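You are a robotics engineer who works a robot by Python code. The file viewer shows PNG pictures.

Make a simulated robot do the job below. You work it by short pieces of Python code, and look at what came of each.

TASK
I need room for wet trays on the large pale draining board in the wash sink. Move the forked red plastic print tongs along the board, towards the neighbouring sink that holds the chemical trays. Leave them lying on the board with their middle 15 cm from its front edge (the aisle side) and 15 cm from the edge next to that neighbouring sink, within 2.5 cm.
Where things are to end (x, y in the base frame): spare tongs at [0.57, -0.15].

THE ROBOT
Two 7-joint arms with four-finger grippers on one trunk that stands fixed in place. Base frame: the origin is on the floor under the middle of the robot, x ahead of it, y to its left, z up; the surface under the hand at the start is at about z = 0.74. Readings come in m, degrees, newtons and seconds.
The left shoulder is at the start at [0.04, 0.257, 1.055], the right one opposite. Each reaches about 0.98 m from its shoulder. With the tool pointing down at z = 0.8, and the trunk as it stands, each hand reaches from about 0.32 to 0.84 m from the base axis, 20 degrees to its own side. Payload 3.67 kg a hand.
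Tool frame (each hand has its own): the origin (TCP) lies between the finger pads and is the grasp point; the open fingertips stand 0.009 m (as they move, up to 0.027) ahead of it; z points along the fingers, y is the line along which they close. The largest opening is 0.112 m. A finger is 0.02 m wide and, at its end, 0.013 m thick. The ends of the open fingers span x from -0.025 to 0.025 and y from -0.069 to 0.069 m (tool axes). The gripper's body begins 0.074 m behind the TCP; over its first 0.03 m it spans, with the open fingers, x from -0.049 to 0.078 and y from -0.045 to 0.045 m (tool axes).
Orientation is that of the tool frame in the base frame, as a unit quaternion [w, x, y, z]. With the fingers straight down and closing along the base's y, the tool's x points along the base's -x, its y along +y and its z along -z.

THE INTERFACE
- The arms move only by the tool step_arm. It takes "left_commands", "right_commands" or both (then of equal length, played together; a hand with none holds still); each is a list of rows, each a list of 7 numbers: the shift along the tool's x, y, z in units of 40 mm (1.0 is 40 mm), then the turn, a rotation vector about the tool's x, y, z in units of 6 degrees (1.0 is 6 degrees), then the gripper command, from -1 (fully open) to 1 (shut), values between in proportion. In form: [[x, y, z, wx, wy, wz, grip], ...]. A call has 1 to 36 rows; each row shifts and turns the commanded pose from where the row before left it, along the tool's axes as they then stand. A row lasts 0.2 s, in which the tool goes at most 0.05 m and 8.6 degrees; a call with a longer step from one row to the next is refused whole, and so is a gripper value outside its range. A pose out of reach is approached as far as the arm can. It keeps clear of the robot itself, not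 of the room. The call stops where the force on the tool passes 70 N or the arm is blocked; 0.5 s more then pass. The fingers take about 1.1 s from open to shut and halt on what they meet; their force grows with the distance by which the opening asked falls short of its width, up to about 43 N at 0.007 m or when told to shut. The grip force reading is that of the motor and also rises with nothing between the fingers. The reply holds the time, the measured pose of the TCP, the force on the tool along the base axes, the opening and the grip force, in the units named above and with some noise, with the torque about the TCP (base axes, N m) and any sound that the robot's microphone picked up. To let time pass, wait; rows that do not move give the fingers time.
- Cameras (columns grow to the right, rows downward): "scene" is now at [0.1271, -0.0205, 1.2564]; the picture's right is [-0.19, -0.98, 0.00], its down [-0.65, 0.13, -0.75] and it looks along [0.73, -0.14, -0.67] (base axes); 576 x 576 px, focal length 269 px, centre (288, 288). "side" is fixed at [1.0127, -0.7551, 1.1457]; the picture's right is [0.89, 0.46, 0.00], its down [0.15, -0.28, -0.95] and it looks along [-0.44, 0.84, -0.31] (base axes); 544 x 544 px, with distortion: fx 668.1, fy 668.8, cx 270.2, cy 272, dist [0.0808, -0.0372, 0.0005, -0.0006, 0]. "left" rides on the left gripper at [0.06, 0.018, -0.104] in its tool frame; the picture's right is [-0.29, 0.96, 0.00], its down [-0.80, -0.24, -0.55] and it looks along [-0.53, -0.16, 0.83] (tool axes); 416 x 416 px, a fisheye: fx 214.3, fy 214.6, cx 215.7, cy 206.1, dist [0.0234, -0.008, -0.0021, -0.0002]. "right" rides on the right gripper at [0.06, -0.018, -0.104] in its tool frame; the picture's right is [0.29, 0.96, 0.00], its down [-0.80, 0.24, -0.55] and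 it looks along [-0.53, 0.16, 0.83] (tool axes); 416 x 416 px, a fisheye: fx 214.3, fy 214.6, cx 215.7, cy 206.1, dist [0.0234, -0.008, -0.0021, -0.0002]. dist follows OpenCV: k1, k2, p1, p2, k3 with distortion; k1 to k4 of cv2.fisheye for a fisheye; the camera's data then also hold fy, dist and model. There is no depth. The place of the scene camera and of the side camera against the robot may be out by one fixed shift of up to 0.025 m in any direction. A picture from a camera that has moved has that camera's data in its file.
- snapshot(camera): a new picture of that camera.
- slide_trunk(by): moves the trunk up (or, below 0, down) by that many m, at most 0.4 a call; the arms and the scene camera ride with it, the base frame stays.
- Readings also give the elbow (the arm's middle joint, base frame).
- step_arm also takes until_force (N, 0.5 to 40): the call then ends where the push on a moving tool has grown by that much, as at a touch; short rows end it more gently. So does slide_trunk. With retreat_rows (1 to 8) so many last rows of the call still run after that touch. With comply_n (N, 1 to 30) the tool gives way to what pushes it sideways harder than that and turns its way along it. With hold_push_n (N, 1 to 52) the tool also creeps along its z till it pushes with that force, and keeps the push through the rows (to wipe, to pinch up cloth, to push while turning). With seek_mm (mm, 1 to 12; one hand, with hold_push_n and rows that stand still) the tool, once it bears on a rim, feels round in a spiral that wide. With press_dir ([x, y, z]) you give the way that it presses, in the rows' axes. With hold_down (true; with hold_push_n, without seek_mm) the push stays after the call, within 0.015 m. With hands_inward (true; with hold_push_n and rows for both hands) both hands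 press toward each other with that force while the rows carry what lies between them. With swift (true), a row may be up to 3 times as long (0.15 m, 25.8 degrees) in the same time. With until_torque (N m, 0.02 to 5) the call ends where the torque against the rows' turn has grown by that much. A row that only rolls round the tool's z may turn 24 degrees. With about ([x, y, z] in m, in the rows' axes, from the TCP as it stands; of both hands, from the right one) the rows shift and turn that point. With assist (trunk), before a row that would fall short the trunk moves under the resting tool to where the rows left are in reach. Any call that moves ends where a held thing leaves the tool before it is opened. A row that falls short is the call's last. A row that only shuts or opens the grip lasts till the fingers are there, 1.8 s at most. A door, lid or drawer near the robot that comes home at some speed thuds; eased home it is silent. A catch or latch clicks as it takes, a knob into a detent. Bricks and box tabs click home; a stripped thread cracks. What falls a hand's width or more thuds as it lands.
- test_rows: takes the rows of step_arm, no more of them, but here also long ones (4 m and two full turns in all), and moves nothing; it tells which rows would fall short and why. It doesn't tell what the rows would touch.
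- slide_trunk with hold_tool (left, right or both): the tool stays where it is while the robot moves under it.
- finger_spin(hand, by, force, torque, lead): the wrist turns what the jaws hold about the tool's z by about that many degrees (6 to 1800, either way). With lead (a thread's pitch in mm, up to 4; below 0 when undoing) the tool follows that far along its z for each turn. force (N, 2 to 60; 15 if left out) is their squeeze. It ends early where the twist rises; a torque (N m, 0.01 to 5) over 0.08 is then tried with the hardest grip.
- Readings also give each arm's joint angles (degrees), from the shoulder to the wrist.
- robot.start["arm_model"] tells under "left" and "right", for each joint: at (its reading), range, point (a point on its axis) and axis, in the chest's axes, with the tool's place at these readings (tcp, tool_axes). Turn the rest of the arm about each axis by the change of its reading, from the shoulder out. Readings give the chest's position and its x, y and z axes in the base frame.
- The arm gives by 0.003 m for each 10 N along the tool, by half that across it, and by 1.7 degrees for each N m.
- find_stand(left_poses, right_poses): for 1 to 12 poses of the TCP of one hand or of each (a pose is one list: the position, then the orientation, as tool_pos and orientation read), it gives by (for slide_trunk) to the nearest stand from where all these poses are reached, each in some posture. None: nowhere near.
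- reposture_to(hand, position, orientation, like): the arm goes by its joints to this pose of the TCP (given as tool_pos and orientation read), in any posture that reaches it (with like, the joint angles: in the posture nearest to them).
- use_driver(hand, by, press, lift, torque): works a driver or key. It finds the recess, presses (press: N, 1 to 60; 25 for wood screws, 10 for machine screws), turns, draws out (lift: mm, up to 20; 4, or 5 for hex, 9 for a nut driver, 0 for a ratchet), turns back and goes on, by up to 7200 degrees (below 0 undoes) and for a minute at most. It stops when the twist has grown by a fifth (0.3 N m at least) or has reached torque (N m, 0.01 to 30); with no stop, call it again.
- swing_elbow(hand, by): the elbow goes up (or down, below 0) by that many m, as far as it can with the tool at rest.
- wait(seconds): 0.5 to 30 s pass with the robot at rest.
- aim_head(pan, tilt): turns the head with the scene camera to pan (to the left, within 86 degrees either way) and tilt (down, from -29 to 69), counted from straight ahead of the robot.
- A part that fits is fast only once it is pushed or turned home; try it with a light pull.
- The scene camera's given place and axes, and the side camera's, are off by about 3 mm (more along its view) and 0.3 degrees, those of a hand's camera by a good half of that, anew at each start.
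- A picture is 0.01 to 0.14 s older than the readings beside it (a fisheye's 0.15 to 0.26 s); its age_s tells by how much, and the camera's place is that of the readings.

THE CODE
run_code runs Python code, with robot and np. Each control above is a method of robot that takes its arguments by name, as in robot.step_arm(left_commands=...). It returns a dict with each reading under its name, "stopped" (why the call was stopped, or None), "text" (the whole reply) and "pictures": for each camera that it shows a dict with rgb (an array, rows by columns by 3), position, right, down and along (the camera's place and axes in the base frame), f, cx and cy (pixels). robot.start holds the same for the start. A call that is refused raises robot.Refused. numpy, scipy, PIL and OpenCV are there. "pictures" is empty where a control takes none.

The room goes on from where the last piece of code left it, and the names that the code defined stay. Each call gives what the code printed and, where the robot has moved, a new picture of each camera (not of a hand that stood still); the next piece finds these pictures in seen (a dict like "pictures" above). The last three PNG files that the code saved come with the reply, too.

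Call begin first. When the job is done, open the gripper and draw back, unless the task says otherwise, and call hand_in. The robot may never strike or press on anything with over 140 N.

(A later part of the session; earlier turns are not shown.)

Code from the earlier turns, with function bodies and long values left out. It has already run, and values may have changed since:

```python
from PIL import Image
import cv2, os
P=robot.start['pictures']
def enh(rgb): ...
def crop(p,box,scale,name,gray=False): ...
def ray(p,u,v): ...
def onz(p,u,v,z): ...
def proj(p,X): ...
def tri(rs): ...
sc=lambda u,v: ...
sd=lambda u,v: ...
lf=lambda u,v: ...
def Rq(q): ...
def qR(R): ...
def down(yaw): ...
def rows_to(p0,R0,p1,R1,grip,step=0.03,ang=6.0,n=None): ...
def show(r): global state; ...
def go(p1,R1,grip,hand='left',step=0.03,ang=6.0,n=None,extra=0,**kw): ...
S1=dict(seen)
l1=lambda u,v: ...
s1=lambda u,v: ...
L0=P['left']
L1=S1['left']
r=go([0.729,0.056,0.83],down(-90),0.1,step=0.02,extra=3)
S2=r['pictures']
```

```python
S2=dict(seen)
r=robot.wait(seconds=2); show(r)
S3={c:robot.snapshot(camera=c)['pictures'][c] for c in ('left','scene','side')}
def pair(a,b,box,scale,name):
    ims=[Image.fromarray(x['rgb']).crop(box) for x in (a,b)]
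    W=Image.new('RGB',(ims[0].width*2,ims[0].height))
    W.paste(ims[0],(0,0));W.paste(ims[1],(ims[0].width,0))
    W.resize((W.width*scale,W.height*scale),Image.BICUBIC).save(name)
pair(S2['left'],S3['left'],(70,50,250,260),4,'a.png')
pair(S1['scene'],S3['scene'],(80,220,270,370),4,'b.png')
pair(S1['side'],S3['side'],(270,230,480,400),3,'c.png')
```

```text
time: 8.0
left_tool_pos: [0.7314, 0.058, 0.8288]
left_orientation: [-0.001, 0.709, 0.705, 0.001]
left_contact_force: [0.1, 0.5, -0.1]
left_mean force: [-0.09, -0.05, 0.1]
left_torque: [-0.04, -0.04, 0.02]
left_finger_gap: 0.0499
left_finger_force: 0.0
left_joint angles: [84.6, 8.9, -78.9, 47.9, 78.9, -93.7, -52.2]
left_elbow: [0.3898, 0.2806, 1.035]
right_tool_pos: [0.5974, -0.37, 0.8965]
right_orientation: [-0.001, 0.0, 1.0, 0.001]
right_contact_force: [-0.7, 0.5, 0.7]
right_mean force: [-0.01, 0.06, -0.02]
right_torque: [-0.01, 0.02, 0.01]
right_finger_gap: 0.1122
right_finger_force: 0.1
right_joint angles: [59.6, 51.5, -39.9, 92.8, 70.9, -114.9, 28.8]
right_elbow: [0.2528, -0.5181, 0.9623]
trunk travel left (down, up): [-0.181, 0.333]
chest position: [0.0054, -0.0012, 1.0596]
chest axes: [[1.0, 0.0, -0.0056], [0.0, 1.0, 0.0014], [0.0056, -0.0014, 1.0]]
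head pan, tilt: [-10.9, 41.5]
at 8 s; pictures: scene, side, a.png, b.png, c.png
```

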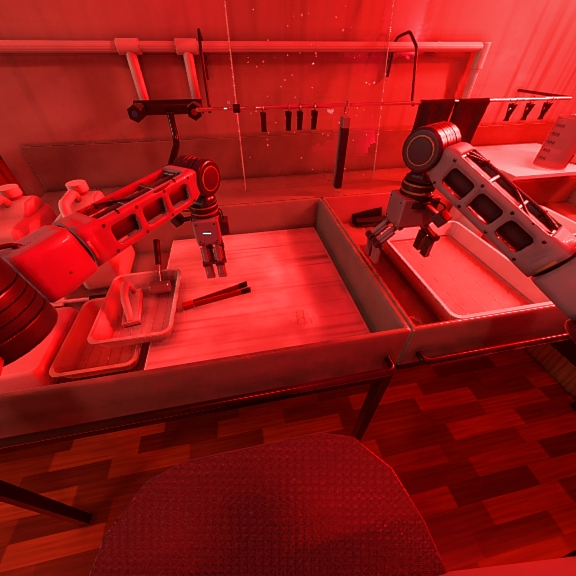

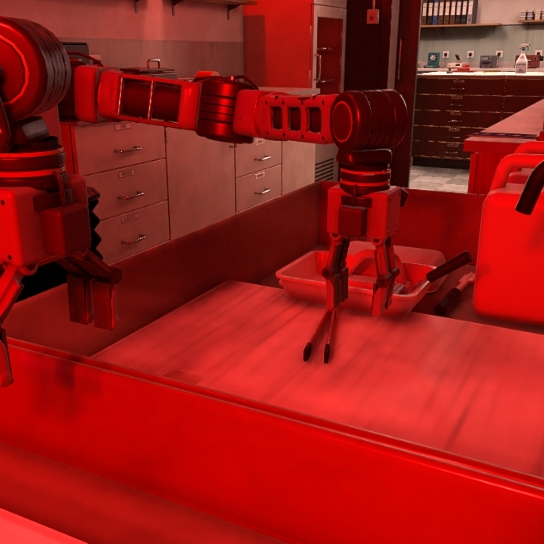

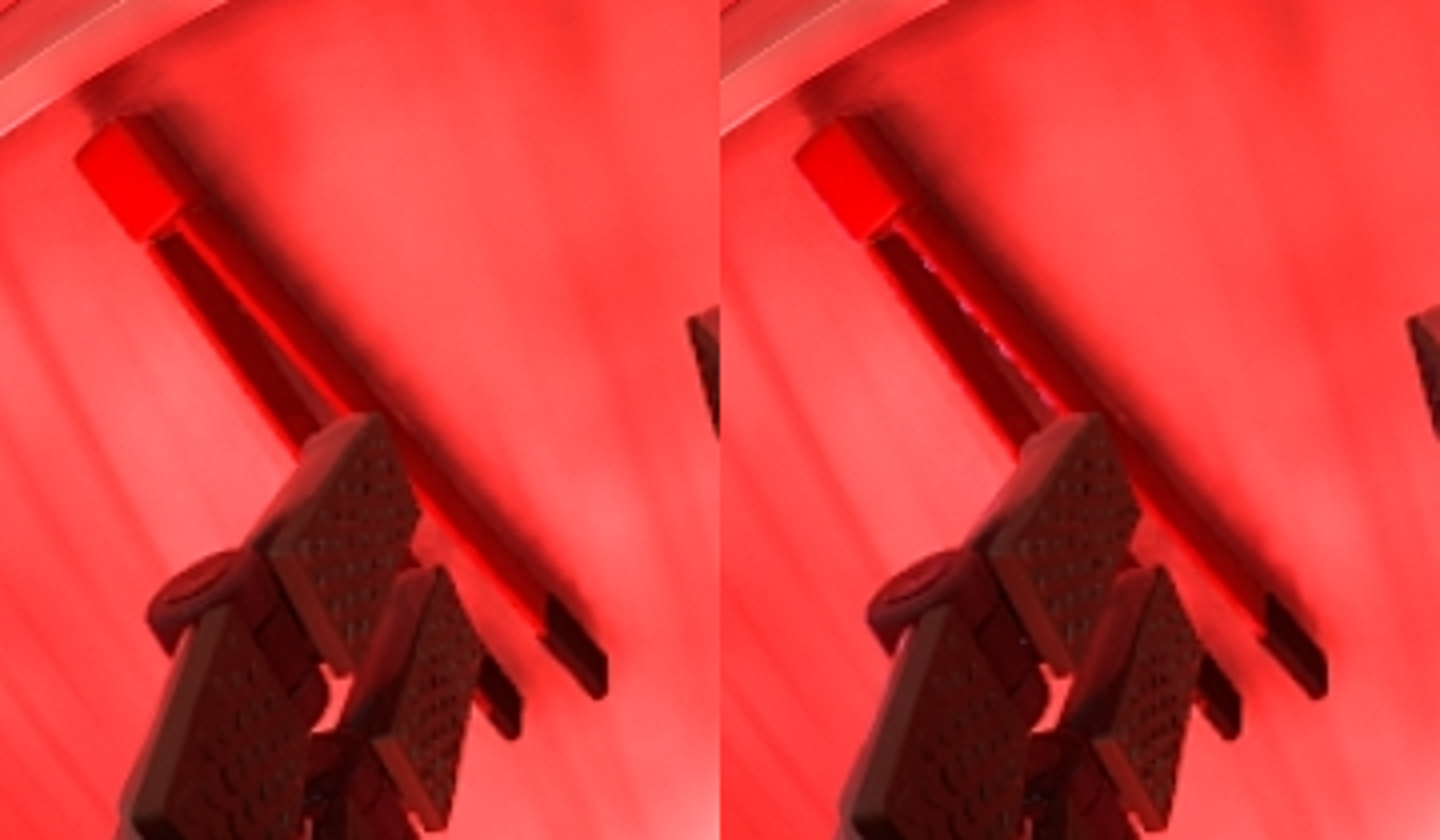

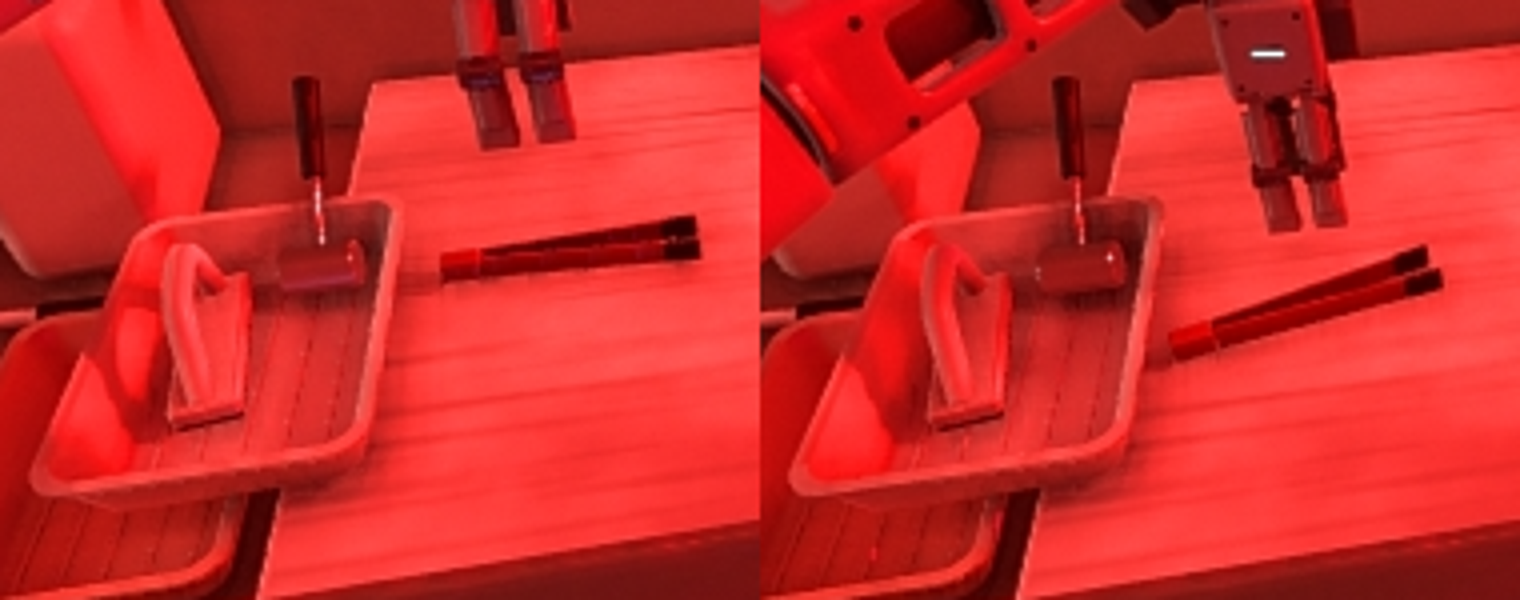

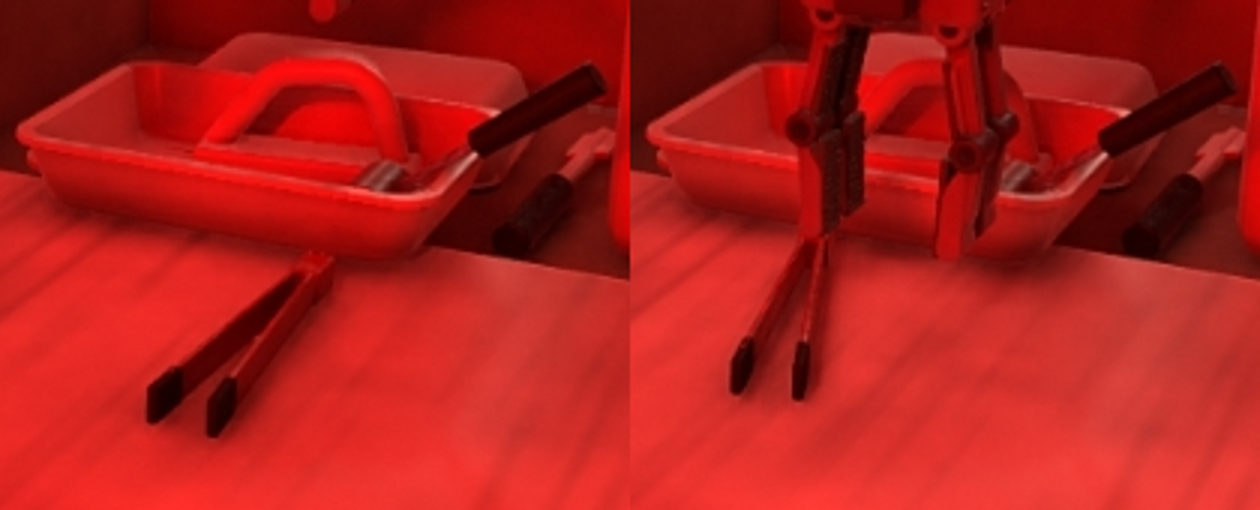

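```python
l2=lambda u,v:(70+u/4-.5,50+v/4-.5)
s2=lambda u,v:(80+(u-760)/4-.5,220+v/4-.5)
L2=S3['left']
for z in (0.755,0.76,0.765):
    h=onz(L2,*l2(97,140),z); a=onz(L2,*l2(512,738),z); b=onz(L2,*l2(599,697),z)
    t=(a+b)/2
    print(z,h,a,b,'mid',(h+t)/2,'len',np.linalg.norm(h-t),'ang',np.degrees(np.arctan2(*(h-t)[[1,0]]))-90)
print([onz(S3['scene'],*s2(*q),0.776) for q in [(1170,335),(1440,267),(1425,245)]])
z=0.758
h=onz(L2,*l2(97,140),z); t=(onz(L2,*l2(512,738),z)+onz(L2,*l2(599,697),z))/2
mid=(h+t)/2; ang=np.degrees(np.arctan2(*(h-t)[[1,0]]))-90; ax=(h-t)/np.linalg.norm(h-t)
g=mid+0.003*ax
r=go([g[0],g[1],0.825],down(-90+ang),-0.1,step=0.015,ang=4,extra=3)
```

```text
0.755 [0.6507 0.1525 0.755 ] [ 0.6844 -0.0264  0.755 ] [ 0.7113 -0.0196  0.755 ] mid [0.6743 0.0648 0.755 ] len 0.18174355149057442 ang 15.020435603384641
0.76 [0.6535 0.1515 0.76  ] [ 0.6862 -0.0224  0.76  ] [ 0.7123 -0.0158  0.76  ] mid [0.6764 0.0662 0.76  ] len 0.17663839554982794 ang 15.020435603384627
0.765 [0.6562 0.1504 0.765 ] [ 0.688  -0.0185  0.765 ] [ 0.7134 -0.012   0.765 ] mid [0.6785 0.0676 0.765 ] len 0.17153323960908148 ang 15.020435603384612
[array([0.6543, 0.1519, 0.776 ]), array([ 0.6871, -0.0222,  0.776 ]), array([ 0.7123, -0.0139,  0.776 ])]
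time: 9.5
left_tool_pos: [0.6739, 0.0659, 0.8251]
left_orientation: [0.002, 0.607, 0.795, -0.002]
left_contact_force: [0.2, 0.5, -0.4]
left_mean force: [-0.18, -0.04, -0.01]
left_torque: [0.02, 0.0, 0.01]
left_finger_gap: 0.0611
left_finger_force: 0.0
left_joint angles: [81.9, 19.6, -78.8, 68.9, 79.9, -94.6, -26.6]
left_elbow: [0.3772, 0.346, 1.018]
right_tool_pos: [0.5975, -0.3702, 0.8964]
right_orientation: [-0.001, 0.0, 1.0, 0.001]
right_contact_force: [0.7, -0.2, -0.4]
right_mean force: [-0.06, 0.12, -0.29]
right_torque: [0.0, 0.01, 0.03]
right_finger_gap: 0.1122
right_finger_force: 0.1
right_joint angles: [59.5, 51.6, -40.0, 92.8, 70.9, -114.7, 28.8]
right_elbow: [0.2534, -0.5202, 0.9652]
left joints allow a turn about the tool's z of: [140.0, -200.0]
trunk travel left (down, up): [-0.181, 0.333]
chest position: [0.0063, -0.0011, 1.0616]
chest axes: [[1.0, 0.0, -0.0055], [0.0, 1.0, 0.0013], [0.0055, -0.0013, 1.0]]
head pan, tilt: [-10.9, 41.5]
at 10 s; pictures: scene, left, side
```

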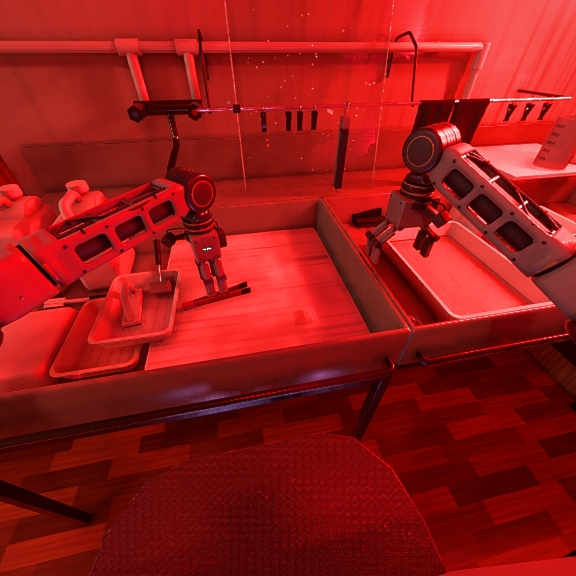

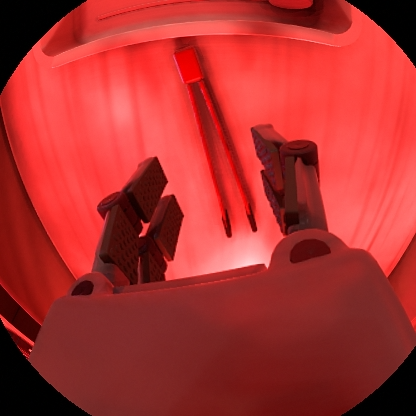

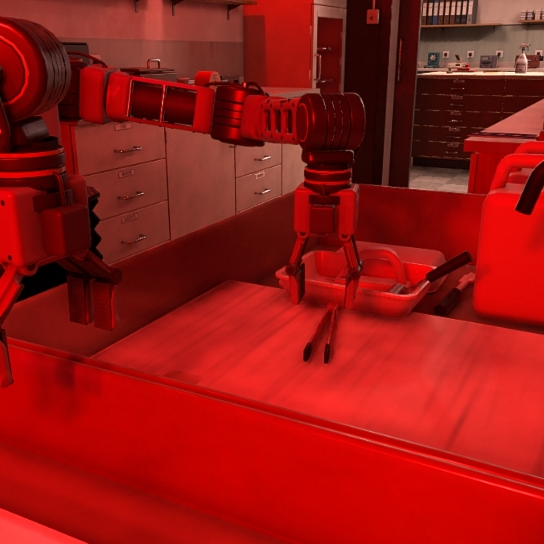

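```python
S4=dict(seen); L4=S4['left']
crop(L4,(150,30,300,250),5,'a.png')
l4=lambda u,v:(150+u/5-.5,30+v/5-.5)
for X in (h,onz(L2,*l2(512,738),z),onz(L2,*l2(599,697),z)):
    print((proj(L4,X)+.5-[150,30])*5)
```

```text
[162.3187 103.0568]
[ 392.0577 1033.0179]
[ 518.1144 1005.4633]
at 10 s; pictures: a.png
```

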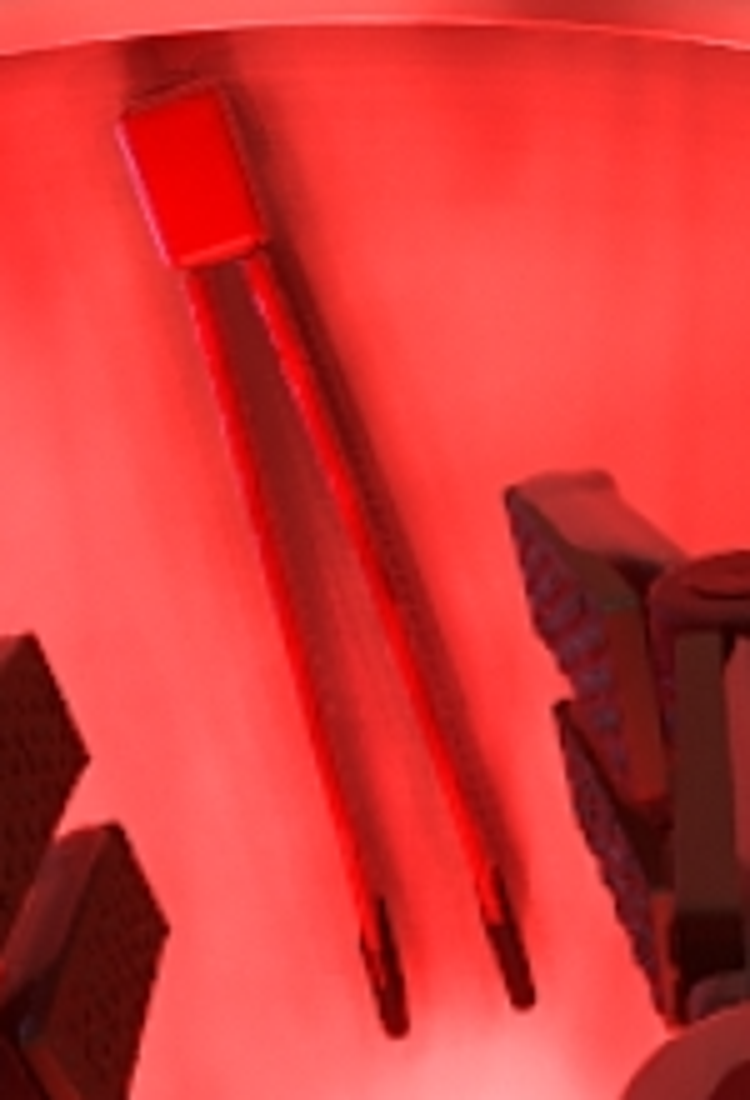

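```python
print(tri([ray(L4,*l4(168,104)),ray(L2,*l2(97,140))]),tri([ray(L4,*l4(523,1007)),ray(L2,*l2(599,697))]))
g=mid+0.015*ax
Rg=down(-90+ang)
r=go([g[0],g[1],0.80],Rg,0.1,step=0.012,extra=1)
r=go([g[0],g[1],0.770],Rg,0.1,step=0.004,extra=2,until_force=3)
```

```text
(array([0.6535, 0.1514, 0.76  ]), [np.float64(4.588511730034284e-05), np.float64(4.588511730031139e-05)]) (array([ 0.7124, -0.0155,  0.7606]), [np.float64(8.088066549837453e-05), np.float64(8.088066549845136e-05)])
time: 10.8
left_tool_pos: [0.6719, 0.0802, 0.7998]
left_orientation: [-0.002, 0.61, 0.792, 0.0]
left_contact_force: [-0.1, -0.5, 0.0]
left_torque: [0.02, -0.02, 0.01]
left_finger_gap: 0.0499
left_finger_force: 0.1
left_joint angles: [80.6, 21.3, -79.2, 70.3, 79.0, -93.9, -27.4]
left_elbow: [0.3757, 0.3556, 1.0049]
right_tool_pos: [0.5973, -0.3702, 0.8964]
right_orientation: [-0.001, 0.0, 1.0, 0.001]
right_contact_force: [-0.2, 0.3, -0.3]
right_torque: [0.01, -0.04, 0.0]
right_finger_gap: 0.1122
right_finger_force: 0.1
right_joint angles: [60.7, 51.6, -40.4, 92.6, 71.5, -115.2, 28.9]
right_elbow: [0.2564, -0.5213, 0.9607]
left joints allow a turn about the tool's z of: [140.0, -200.0]
trunk travel left (down, up): [-0.175, 0.339]
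chest position: [0.0045, -0.0019, 1.0536]
chest axes: [[1.0, 0.0, -0.0054], [0.0, 1.0, 0.0012], [0.0054, -0.0012, 1.0]]
head pan, tilt: [-10.9, 41.5]
time: 12.9
left_tool_pos: [0.6719, 0.0811, 0.7711]
left_orientation: [0.001, 0.606, 0.795, 0.001]
left_contact_force: [-0.8, -0.6, 2.3]
left_mean force: [-0.76, 0.02, 2.07]
left_torque: [-0.03, 0.03, -0.05]
left_finger_gap: 0.0499
left_finger_force: 0.1
left_joint angles: [78.4, 21.6, -79.7, 70.3, 77.4, -91.6, -27.1]
left_elbow: [0.3746, 0.3571, 0.9902]
right_tool_pos: [0.5972, -0.3701, 0.8966]
right_orientation: [-0.001, 0.0, 1.0, 0.001]
right_contact_force: [0.6, 0.5, 0.2]
right_mean force: [0.14, -0.35, 0.34]
right_torque: [0.01, -0.03, 0.01]
right_finger_gap: 0.1122
right_finger_force: 0.1
right_joint angles: [60.7, 51.6, -40.4, 92.6, 71.5, -115.2, 28.9]
right_elbow: [0.2564, -0.5213, 0.9607]
left joints allow a turn about the tool's z of: [140.0, -200.0]
trunk travel left (down, up): [-0.175, 0.339]
chest position: [0.0042, -0.0019, 1.0536]
chest axes: [[1.0, 0.0, -0.0051], [0.0, 1.0, 0.0012], [0.0051, -0.0012, 1.0]]
head pan, tilt: [-10.9, 41.5]
at 13 s; pictures: scene, left, side
```

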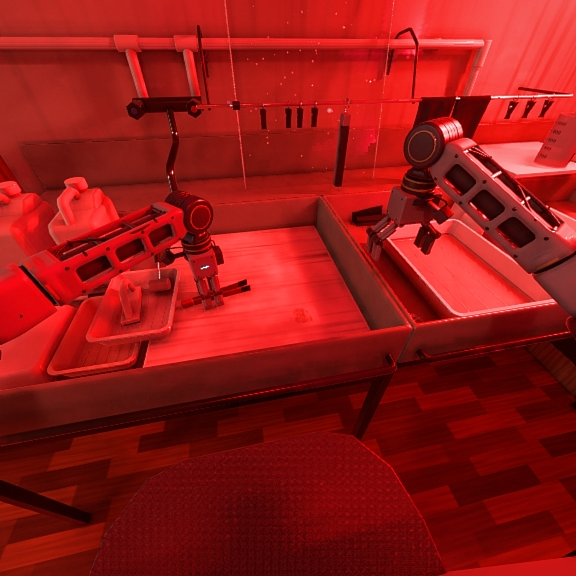

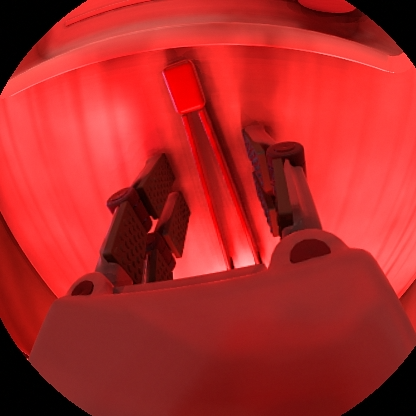

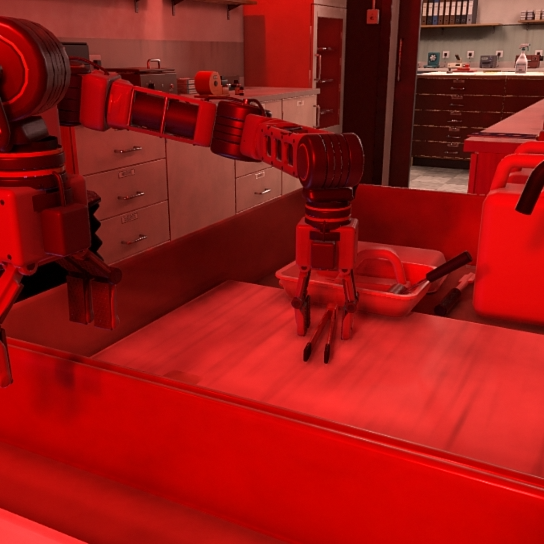

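```python
r=go([g[0],g[1],0.774],Rg,0.1,n=1,extra=1)
rows=[[0,0,0,0,0,0,x] for x in (0.3,0.45,0.55,0.63,0.70,0.70,0.70,0.70)]
r=robot.step_arm(left_commands=rows); show(r)
```

```text
time: 13.6
left_tool_pos: [0.6724, 0.0807, 0.7742]
left_orientation: [0.001, 0.609, 0.793, 0.002]
left_contact_force: [0.1, 0.5, -0.3]
left_torque: [-0.01, 0.01, 0.02]
left_finger_gap: 0.0499
left_finger_force: 0.1
left_joint angles: [78.5, 21.5, -79.6, 70.4, 77.5, -91.8, -27.4]
left_elbow: [0.3737, 0.3552, 0.9918]
right_tool_pos: [0.5973, -0.3699, 0.8966]
right_orientation: [-0.001, 0.0, 1.0, 0.001]
right_contact_force: [-0.3, -0.2, 0.2]
right_torque: [0.02, -0.01, 0.0]
right_finger_gap: 0.1122
right_finger_force: 0.1
right_joint angles: [60.7, 51.6, -40.4, 92.6, 71.5, -115.2, 28.9]
right_elbow: [0.2564, -0.5213, 0.9607]
left joints allow a turn about the tool's z of: [140.0, -200.0]
trunk travel left (down, up): [-0.175, 0.339]
chest position: [0.0044, -0.0018, 1.0536]
chest axes: [[1.0, 0.0, -0.0053], [0.0, 1.0, 0.0012], [0.0053, -0.0012, 1.0]]
head pan, tilt: [-10.9, 41.5]
time: 16.6
left_tool_pos: [0.6722, 0.0806, 0.7737]
left_orientation: [0.0, 0.61, 0.792, 0.001]
left_contact_force: [0.0, 0.5, 0.6]
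left_mean force: [0.12, 0.1, -0.04]
left_torque: [-0.01, -0.01, 0.02]
left_finger_gap: 0.0141
left_finger_force: 1.7
left_joint angles: [78.4, 21.4, -79.5, 70.3, 77.5, -91.9, -27.5]
left_elbow: [0.3724, 0.3542, 0.991]
right_tool_pos: [0.5974, -0.3701, 0.8965]
right_orientation: [-0.001, 0.0, 1.0, 0.001]
right_contact_force: [0.7, -0.2, 0.0]
right_mean force: [0.22, -0.14, 0.06]
right_torque: [0.0, -0.01, -0.02]
right_finger_gap: 0.1122
right_finger_force: 0.1
right_joint angles: [60.7, 51.6, -40.4, 92.6, 71.5, -115.2, 28.9]
right_elbow: [0.2564, -0.5213, 0.9607]
left joints allow a turn about the tool's z of: [140.0, -200.0]
trunk travel left (down, up): [-0.175, 0.339]
chest position: [0.0044, -0.0019, 1.0536]
chest axes: [[1.0, 0.0, -0.0054], [0.0, 1.0, 0.0012], [0.0054, -0.0012, 1.0]]
head pan, tilt: [-10.9, 41.5]
at 17 s; pictures: scene, left, side
```

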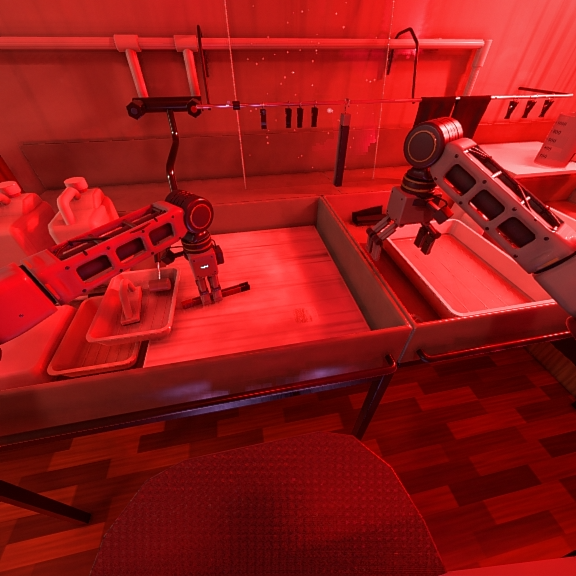

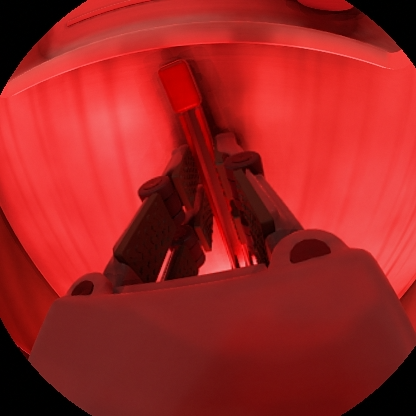

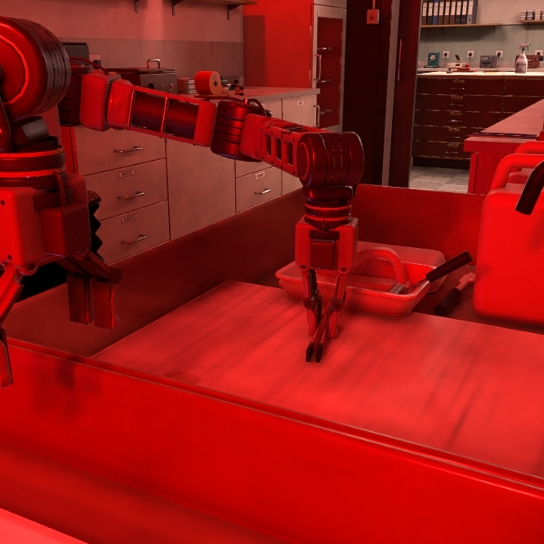

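```python
rows=[[0,0,0,0,0,0,x] for x in (0.84,0.84,0.84,0.84)]
r=robot.step_arm(left_commands=rows); show(r)
```

```text
time: 17.8
left_tool_pos: [0.6705, 0.0805, 0.7734]
left_orientation: [-0.002, 0.61, 0.792, 0.001]
left_contact_force: [-0.3, 1.2, 0.6]
left_mean force: [0.09, -0.03, 0.0]
left_torque: [0.0, -0.05, -0.04]
left_finger_gap: 0.0116
left_finger_force: 13.2
left_joint angles: [78.5, 21.3, -79.5, 70.1, 77.6, -92.1, -27.5]
left_elbow: [0.372, 0.3559, 0.992]
right_tool_pos: [0.5974, -0.3701, 0.8965]
right_orientation: [-0.001, 0.0, 1.0, 0.001]
right_contact_force: [0.7, -0.2, 0.1]
right_mean force: [0.12, 0.0, -0.04]
right_torque: [0.03, 0.0, 0.01]
right_finger_gap: 0.1122
right_finger_force: 0.1
right_joint angles: [60.7, 51.6, -40.4, 92.6, 71.5, -115.2, 28.9]
right_elbow: [0.2564, -0.5213, 0.9607]
left joints allow a turn about the tool's z of: [140.0, -200.0]
trunk travel left (down, up): [-0.175, 0.339]
chest position: [0.0045, -0.0018, 1.0536]
chest axes: [[1.0, 0.0, -0.0054], [0.0, 1.0, 0.0012], [0.0054, -0.0012, 1.0]]
head pan, tilt: [-10.9, 41.5]
at 18 s; pictures: scene, side
```

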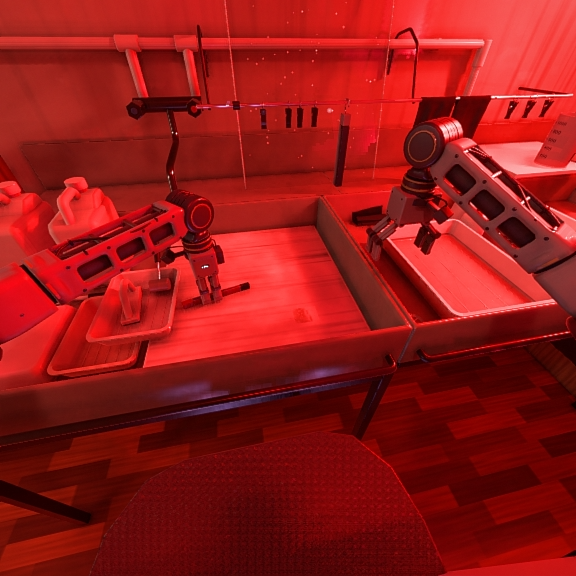

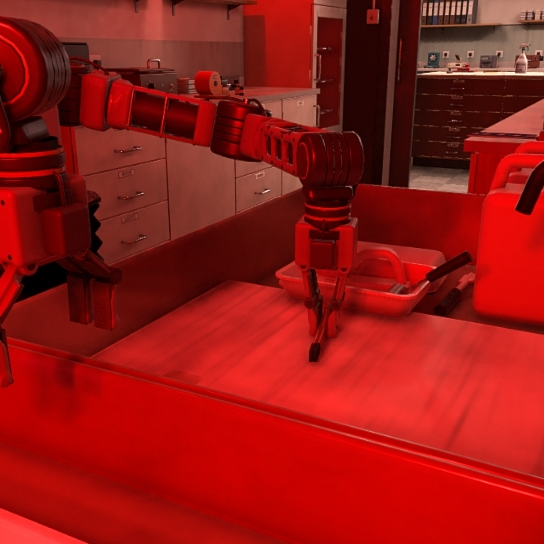

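```python
G=0.84
r=go([g[0],g[1]-0.002,0.784],Rg,G,n=2)
r=go([g[0],g[1]-0.04,0.82],Rg,G,step=0.012,extra=2)
```

```text
time: 18.7
left_tool_pos: [0.6712, 0.0782, 0.784]
left_orientation: [0.004, 0.609, 0.793, -0.001]
left_contact_force: [0.4, 0.6, 0.0]
left_torque: [0.02, 0.01, -0.03]
left_finger_gap: 0.0116
left_finger_force: 13.4
left_joint angles: [79.0, 21.4, -78.9, 70.5, 77.8, -92.5, -27.4]
left_elbow: [0.3723, 0.3554, 0.9963]
right_tool_pos: [0.5974, -0.37, 0.8965]
right_orientation: [-0.001, 0.0, 1.0, 0.0]
right_contact_force: [0.3, -0.4, 0.4]
right_torque: [-0.03, 0.02, 0.03]
right_finger_gap: 0.1122
right_finger_force: 0.0
right_joint angles: [60.7, 51.6, -40.4, 92.6, 71.5, -115.2, 28.9]
right_elbow: [0.2564, -0.5213, 0.9607]
left joints allow a turn about the tool's z of: [140.0, -200.0]
trunk travel left (down, up): [-0.175, 0.339]
chest position: [0.0045, -0.0017, 1.0536]
chest axes: [[1.0, 0.0, -0.0054], [0.0, 1.0, 0.0011], [0.0054, -0.0011, 1.0]]
head pan, tilt: [-10.9, 41.5]
time: 20.1
left_tool_pos: [0.6734, 0.039, 0.8202]
left_orientation: [0.0, 0.606, 0.796, -0.001]
left_contact_force: [0.2, -0.7, -0.5]
left_mean force: [0.08, 0.23, -0.26]
left_torque: [-0.03, -0.01, -0.03]
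left_finger_gap: 0.0116
left_finger_force: 13.5
left_joint angles: [81.5, 15.9, -77.9, 66.6, 78.6, -95.2, -25.4]
left_elbow: [0.3819, 0.3226, 1.0149]
right_tool_pos: [0.5974, -0.37, 0.8965]
right_orientation: [-0.001, 0.0, 1.0, 0.001]
right_contact_force: [0.0, -0.1, 0.3]
right_mean force: [0.18, 0.24, 0.07]
right_torque: [-0.01, -0.01, 0.03]
right_finger_gap: 0.1122
right_finger_force: 0.0
right_joint angles: [60.3, 51.7, -40.5, 92.7, 71.4, -114.8, 28.9]
right_elbow: [0.2571, -0.5192, 0.9652]
left joints allow a turn about the tool's z of: [140.0, -200.0]
trunk travel left (down, up): [-0.175, 0.339]
chest position: [0.0057, -0.0005, 1.0563]
chest axes: [[1.0, 0.0, -0.0054], [0.0, 1.0, 0.0014], [0.0054, -0.0014, 1.0]]
head pan, tilt: [-10.9, 41.5]
at 20 s; pictures: scene, left, side
```

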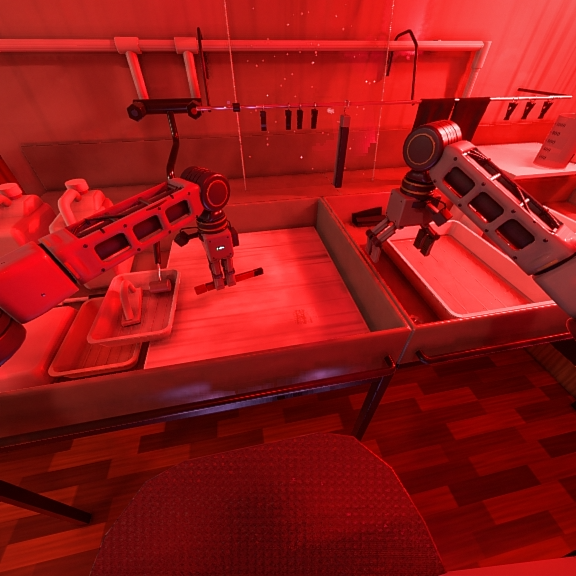

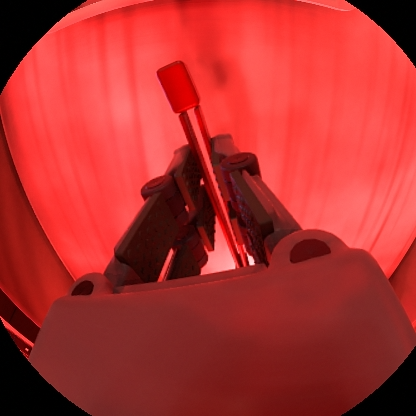

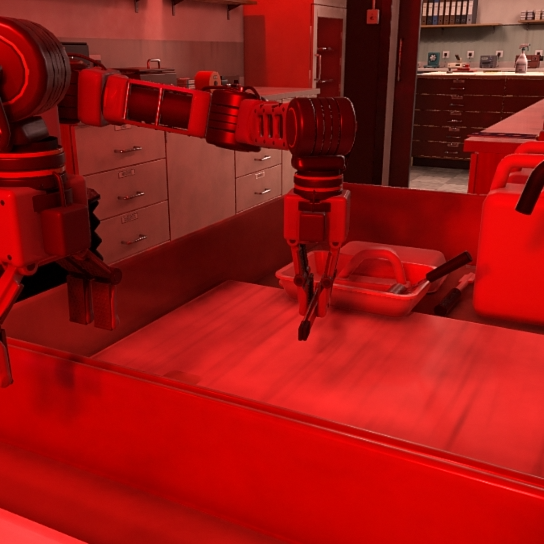

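```python
def overlay(p,segs,name,scale=3,box=None):
    im=np.array(Image.fromarray(p['rgb']).resize((p['rgb'].shape[1]*scale,p['rgb'].shape[0]*scale),Image.BICUBIC))
    for a,b,col in segs:
        for s in np.linspace(0,1,25):
            u=(proj(p,np.array(a)*(1-s)+np.array(b)*s)+.5)*scale
            cv2.circle(im,(int(u[0]),int(u[1])),2,col,-1)
    im=Image.fromarray(im)
    if box: im=im.crop([c*scale for c in box])
    im.save(name)
def board(z): return [([0.42,-0.30,z],[0.42,0.217,z],(0,255,0)),([0.42,-0.30,z],[0.95,-0.30,z],(0,255,0)),([0.42,0.217,z],[0.95,0.217,z],(0,255,255))]
overlay(L0,board(0.745),'a.png',4,(0,0,280,300))
overlay(S1['scene'],board(0.761),'b.png',4,(130,200,420,390))
overlay(L1,board(0.745),'c.png',3)
```

```text
at 20 s; pictures: a.png, b.png, c.png
```

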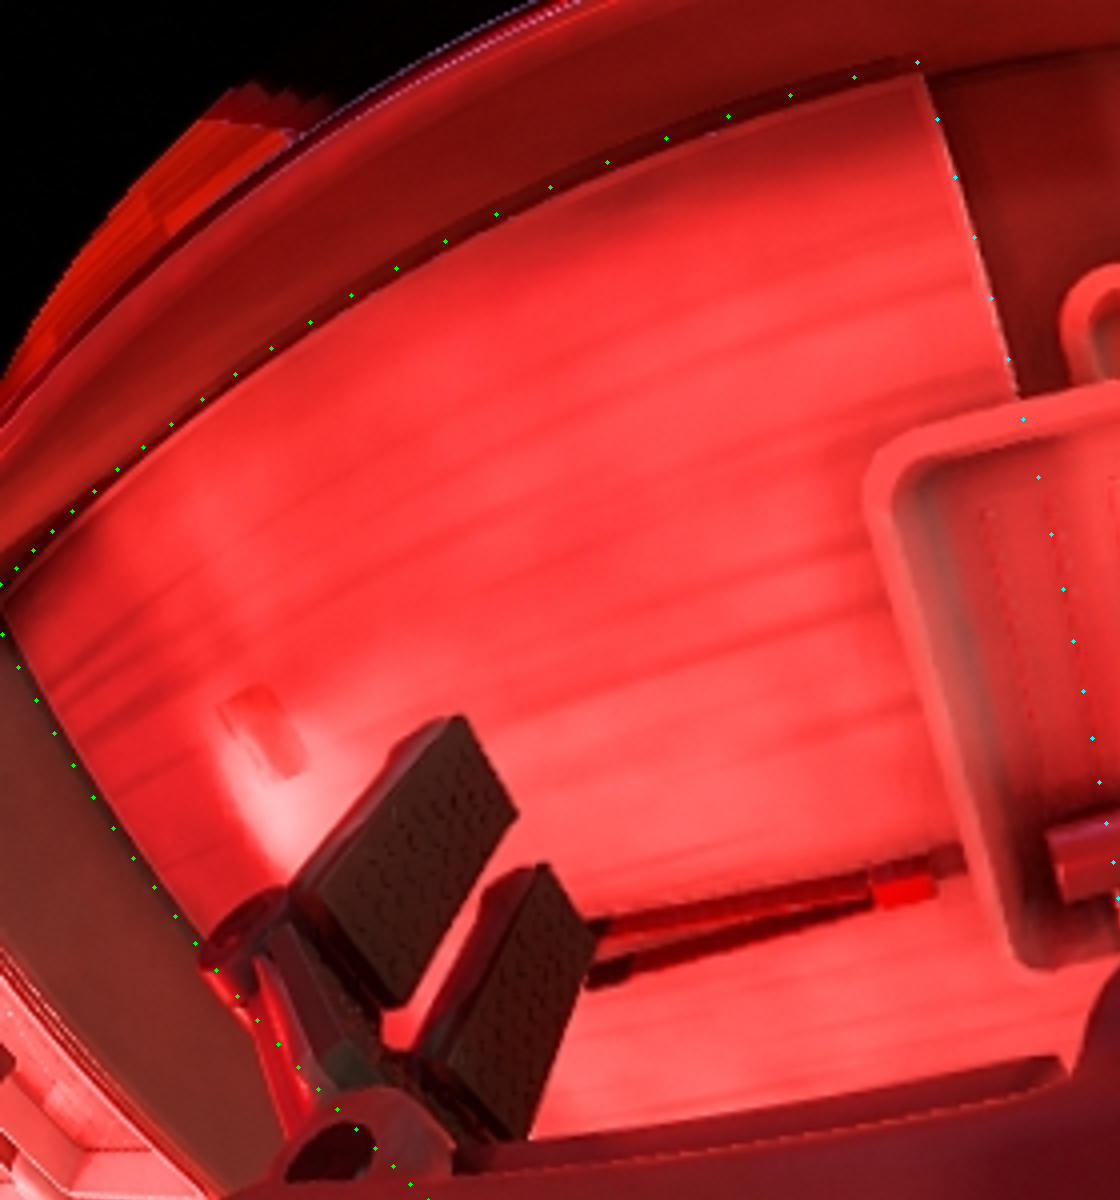

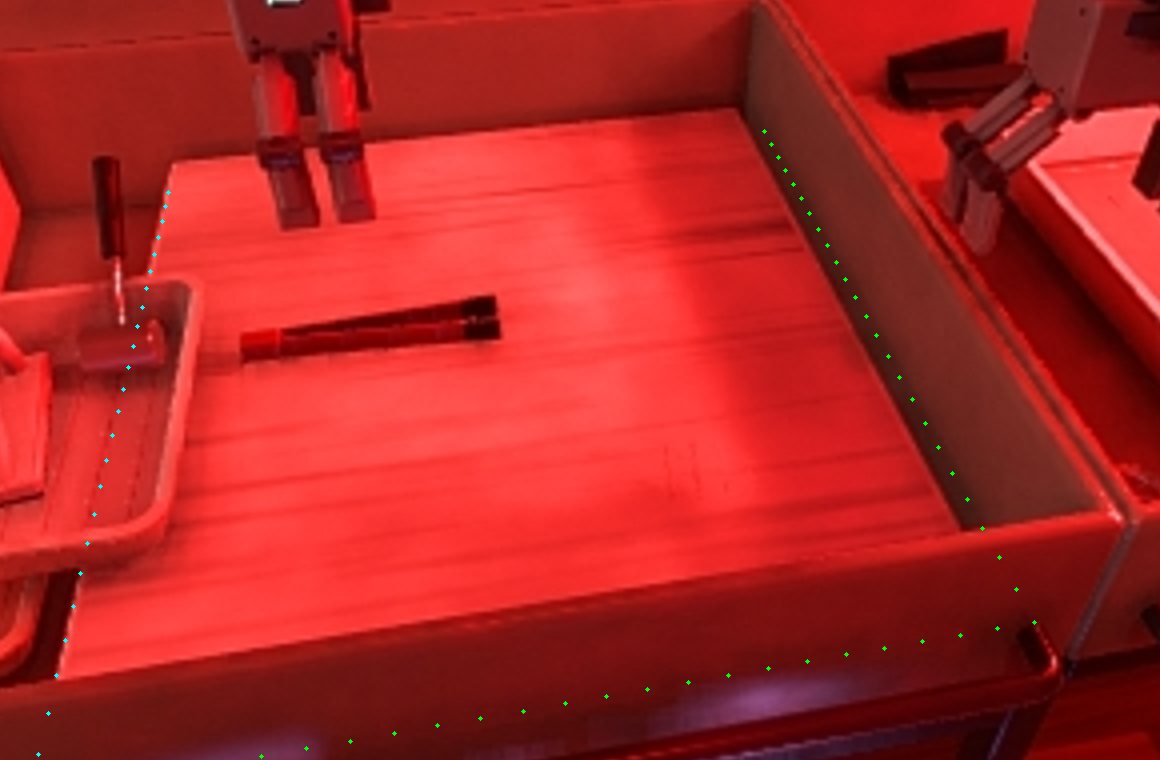

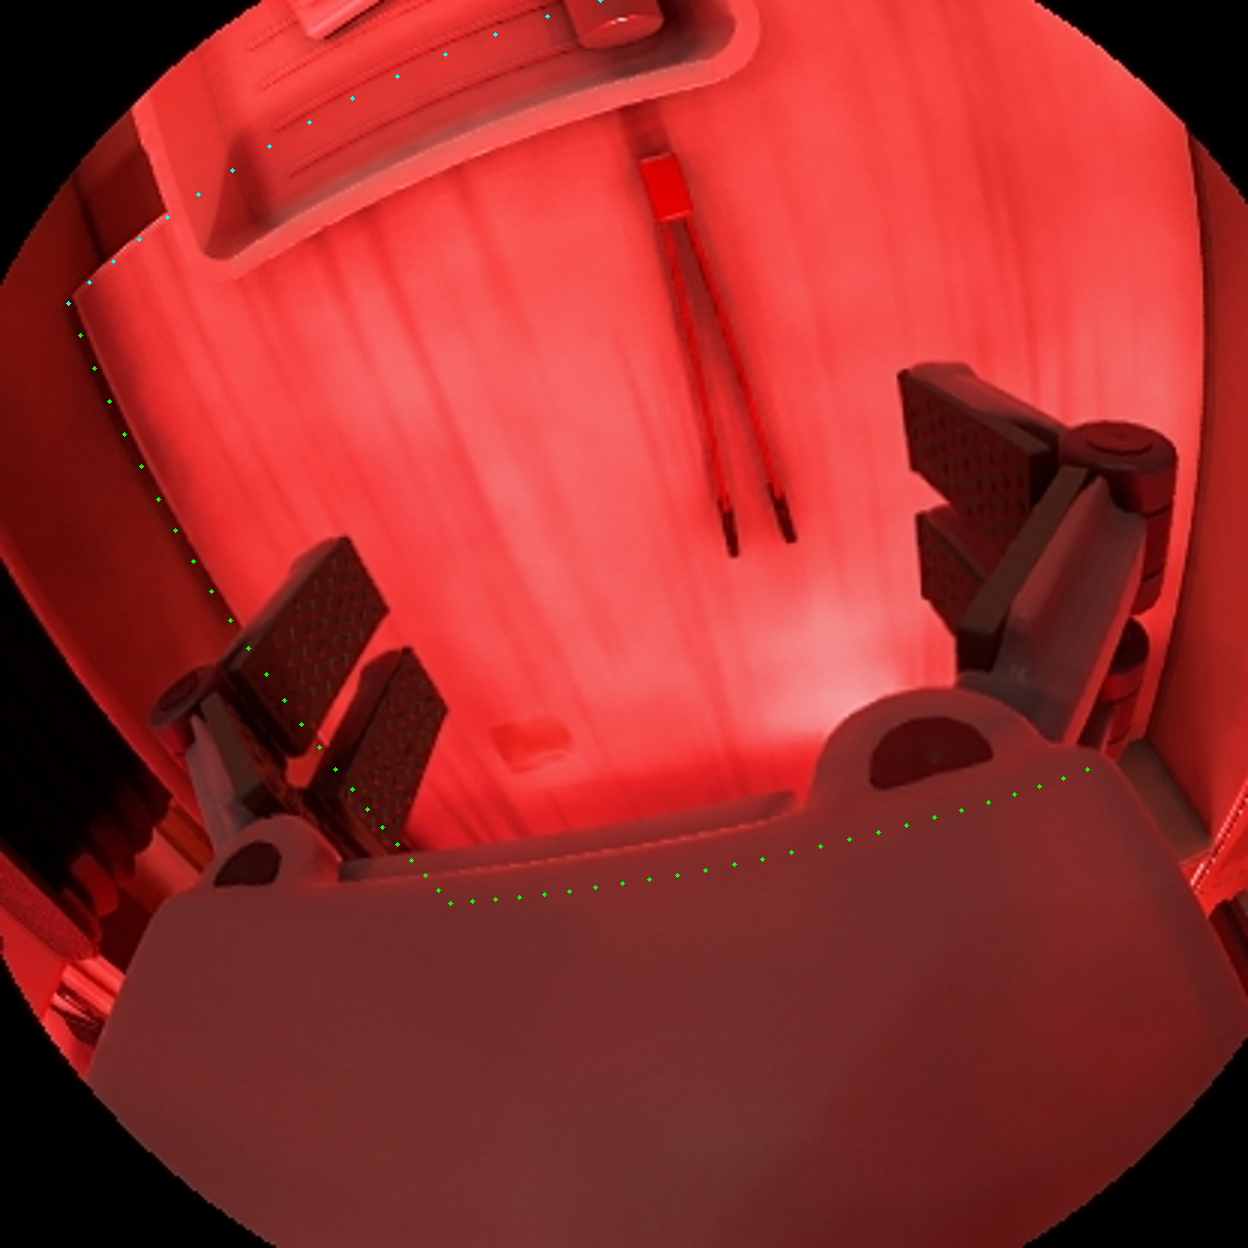

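```python
Rt=down(-90)
T=np.array([0.573,-0.145+0.015])
r=go([T[0],T[1],0.82],Rt,G,step=0.015,ang=3,extra=2)
```

```text
time: 23.5
left_tool_pos: [0.572, -0.1291, 0.8214]
left_orientation: [-0.003, 0.708, 0.707, 0.001]
left_contact_force: [-0.5, -0.1, 0.7]
left_mean force: [0.02, 0.36, -0.06]
left_torque: [0.04, 0.03, 0.01]
left_finger_gap: 0.0116
left_finger_force: 13.8
left_joint angles: [81.8, 0.8, -80.8, 70.1, 79.1, -95.8, -22.0]
left_elbow: [0.3861, 0.2293, 1.0109]
right_tool_pos: [0.5974, -0.37, 0.8964]
right_orientation: [-0.001, 0.0, 1.0, 0.0]
right_contact_force: [-0.3, -0.1, 0.2]
right_mean force: [-0.61, -0.22, -0.01]
right_torque: [-0.04, -0.02, 0.03]
right_finger_gap: 0.1122
right_finger_force: 0.1
right_joint angles: [60.3, 51.6, -40.6, 92.7, 71.3, -114.8, 29.0]
right_elbow: [0.2571, -0.5192, 0.9652]
left joints allow a turn about the tool's z of: [150.0, -200.0]
trunk travel left (down, up): [-0.175, 0.339]
chest position: [0.0059, -0.0022, 1.0579]
chest axes: [[1.0, 0.0, -0.0053], [0.0, 1.0, 0.002], [0.0053, -0.002, 1.0]]
head pan, tilt: [-10.9, 41.5]
at 23 s; pictures: scene, left, side
```

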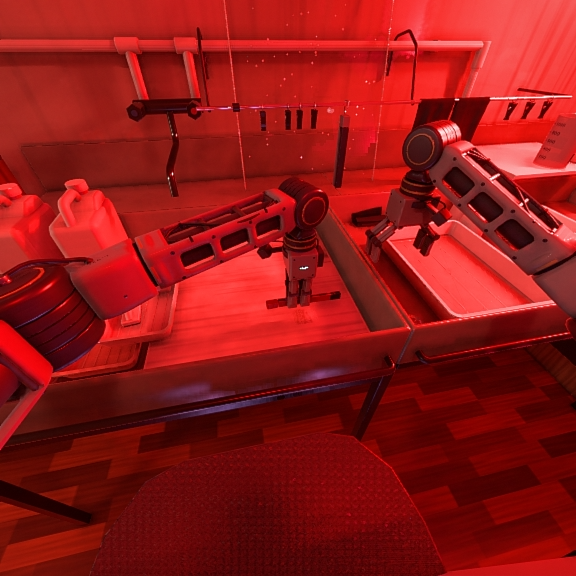

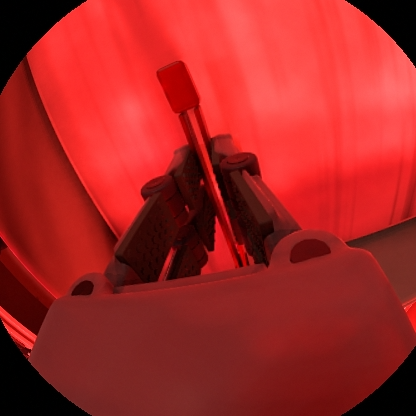

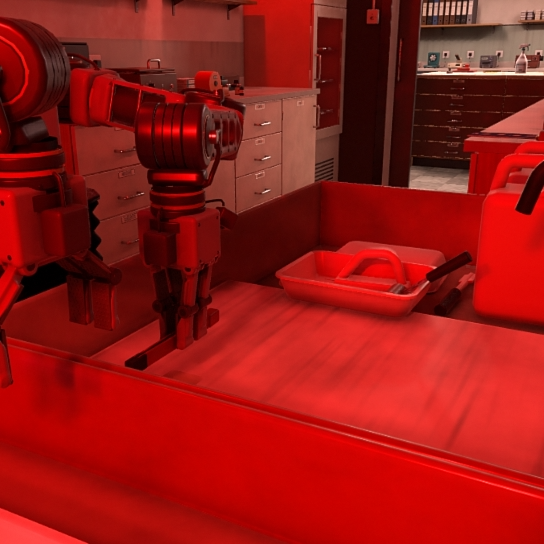

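```python
r=go([T[0],T[1],0.785],Rt,G,step=0.01,extra=1)
r=go([T[0],T[1],0.772],Rt,G,step=0.002,extra=2,until_force=2)
print(r['stopped'])
```

```text
time: 24.6
left_tool_pos: [0.5734, -0.1297, 0.784]
left_orientation: [-0.001, 0.707, 0.707, 0.002]
left_contact_force: [-0.2, -0.2, -0.7]
left_torque: [-0.03, -0.01, 0.01]
left_finger_gap: 0.0116
left_finger_force: 13.1
left_joint angles: [79.0, 0.8, -82.4, 69.4, 76.7, -92.9, -22.5]
left_elbow: [0.3852, 0.2287, 0.9985]
right_tool_pos: [0.5974, -0.3701, 0.8964]
right_orientation: [-0.001, 0.0, 1.0, 0.001]
right_contact_force: [0.0, 1.0, 0.0]
right_torque: [0.0, -0.05, 0.01]
right_finger_gap: 0.1122
right_finger_force: 0.1
right_joint angles: [60.3, 51.6, -40.5, 92.7, 71.3, -114.8, 29.0]
right_elbow: [0.2571, -0.5192, 0.9652]
left joints allow a turn about the tool's z of: [150.0, -200.0]
trunk travel left (down, up): [-0.175, 0.339]
chest position: [0.0059, -0.0023, 1.0579]
chest axes: [[1.0, 0.0, -0.0053], [0.0, 1.0, 0.002], [0.0053, -0.002, 1.0]]
head pan, tilt: [-10.9, 41.5]
time: 26.8
left_tool_pos: [0.574, -0.1291, 0.7738]
left_orientation: [0.001, 0.708, 0.706, -0.001]
left_contact_force: [0.4, 0.6, -0.3]
left_torque: [-0.02, 0.04, 0.01]
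left_finger_gap: 0.0116
left_finger_force: 13.4
left_joint angles: [78.1, 0.9, -82.6, 69.3, 76.2, -92.0, -22.8]
left_elbow: [0.3873, 0.2314, 0.9891]
right_tool_pos: [0.5974, -0.3701, 0.8965]
right_orientation: [-0.001, 0.0, 1.0, 0.001]
right_contact_force: [0.4, 0.1, -0.5]
right_torque: [-0.01, -0.02, -0.05]
right_finger_gap: 0.1122
right_finger_force: 0.0
right_joint angles: [60.3, 51.6, -40.5, 92.7, 71.3, -114.8, 29.0]
right_elbow: [0.2571, -0.5192, 0.9652]
left joints allow a turn about the tool's z of: [150.0, -200.0]
trunk travel left (down, up): [-0.178, 0.336]
chest position: [0.0058, -0.0023, 1.0579]
chest axes: [[1.0, 0.0, -0.0052], [0.0, 1.0, 0.002], [0.0052, -0.002, 1.0]]
head pan, tilt: [-10.9, 41.5]
stopped in row 8 (left hand): the force on the tool changed by as much as was asked; the commanded pose now lies on the row's line, as far along as the tool got
stopped in row 8 (left hand): the force on the tool changed by as much as was asked; the commanded pose now lies on the row's line, as far along as the tool got
at 27 s; pictures: scene, left, side
```

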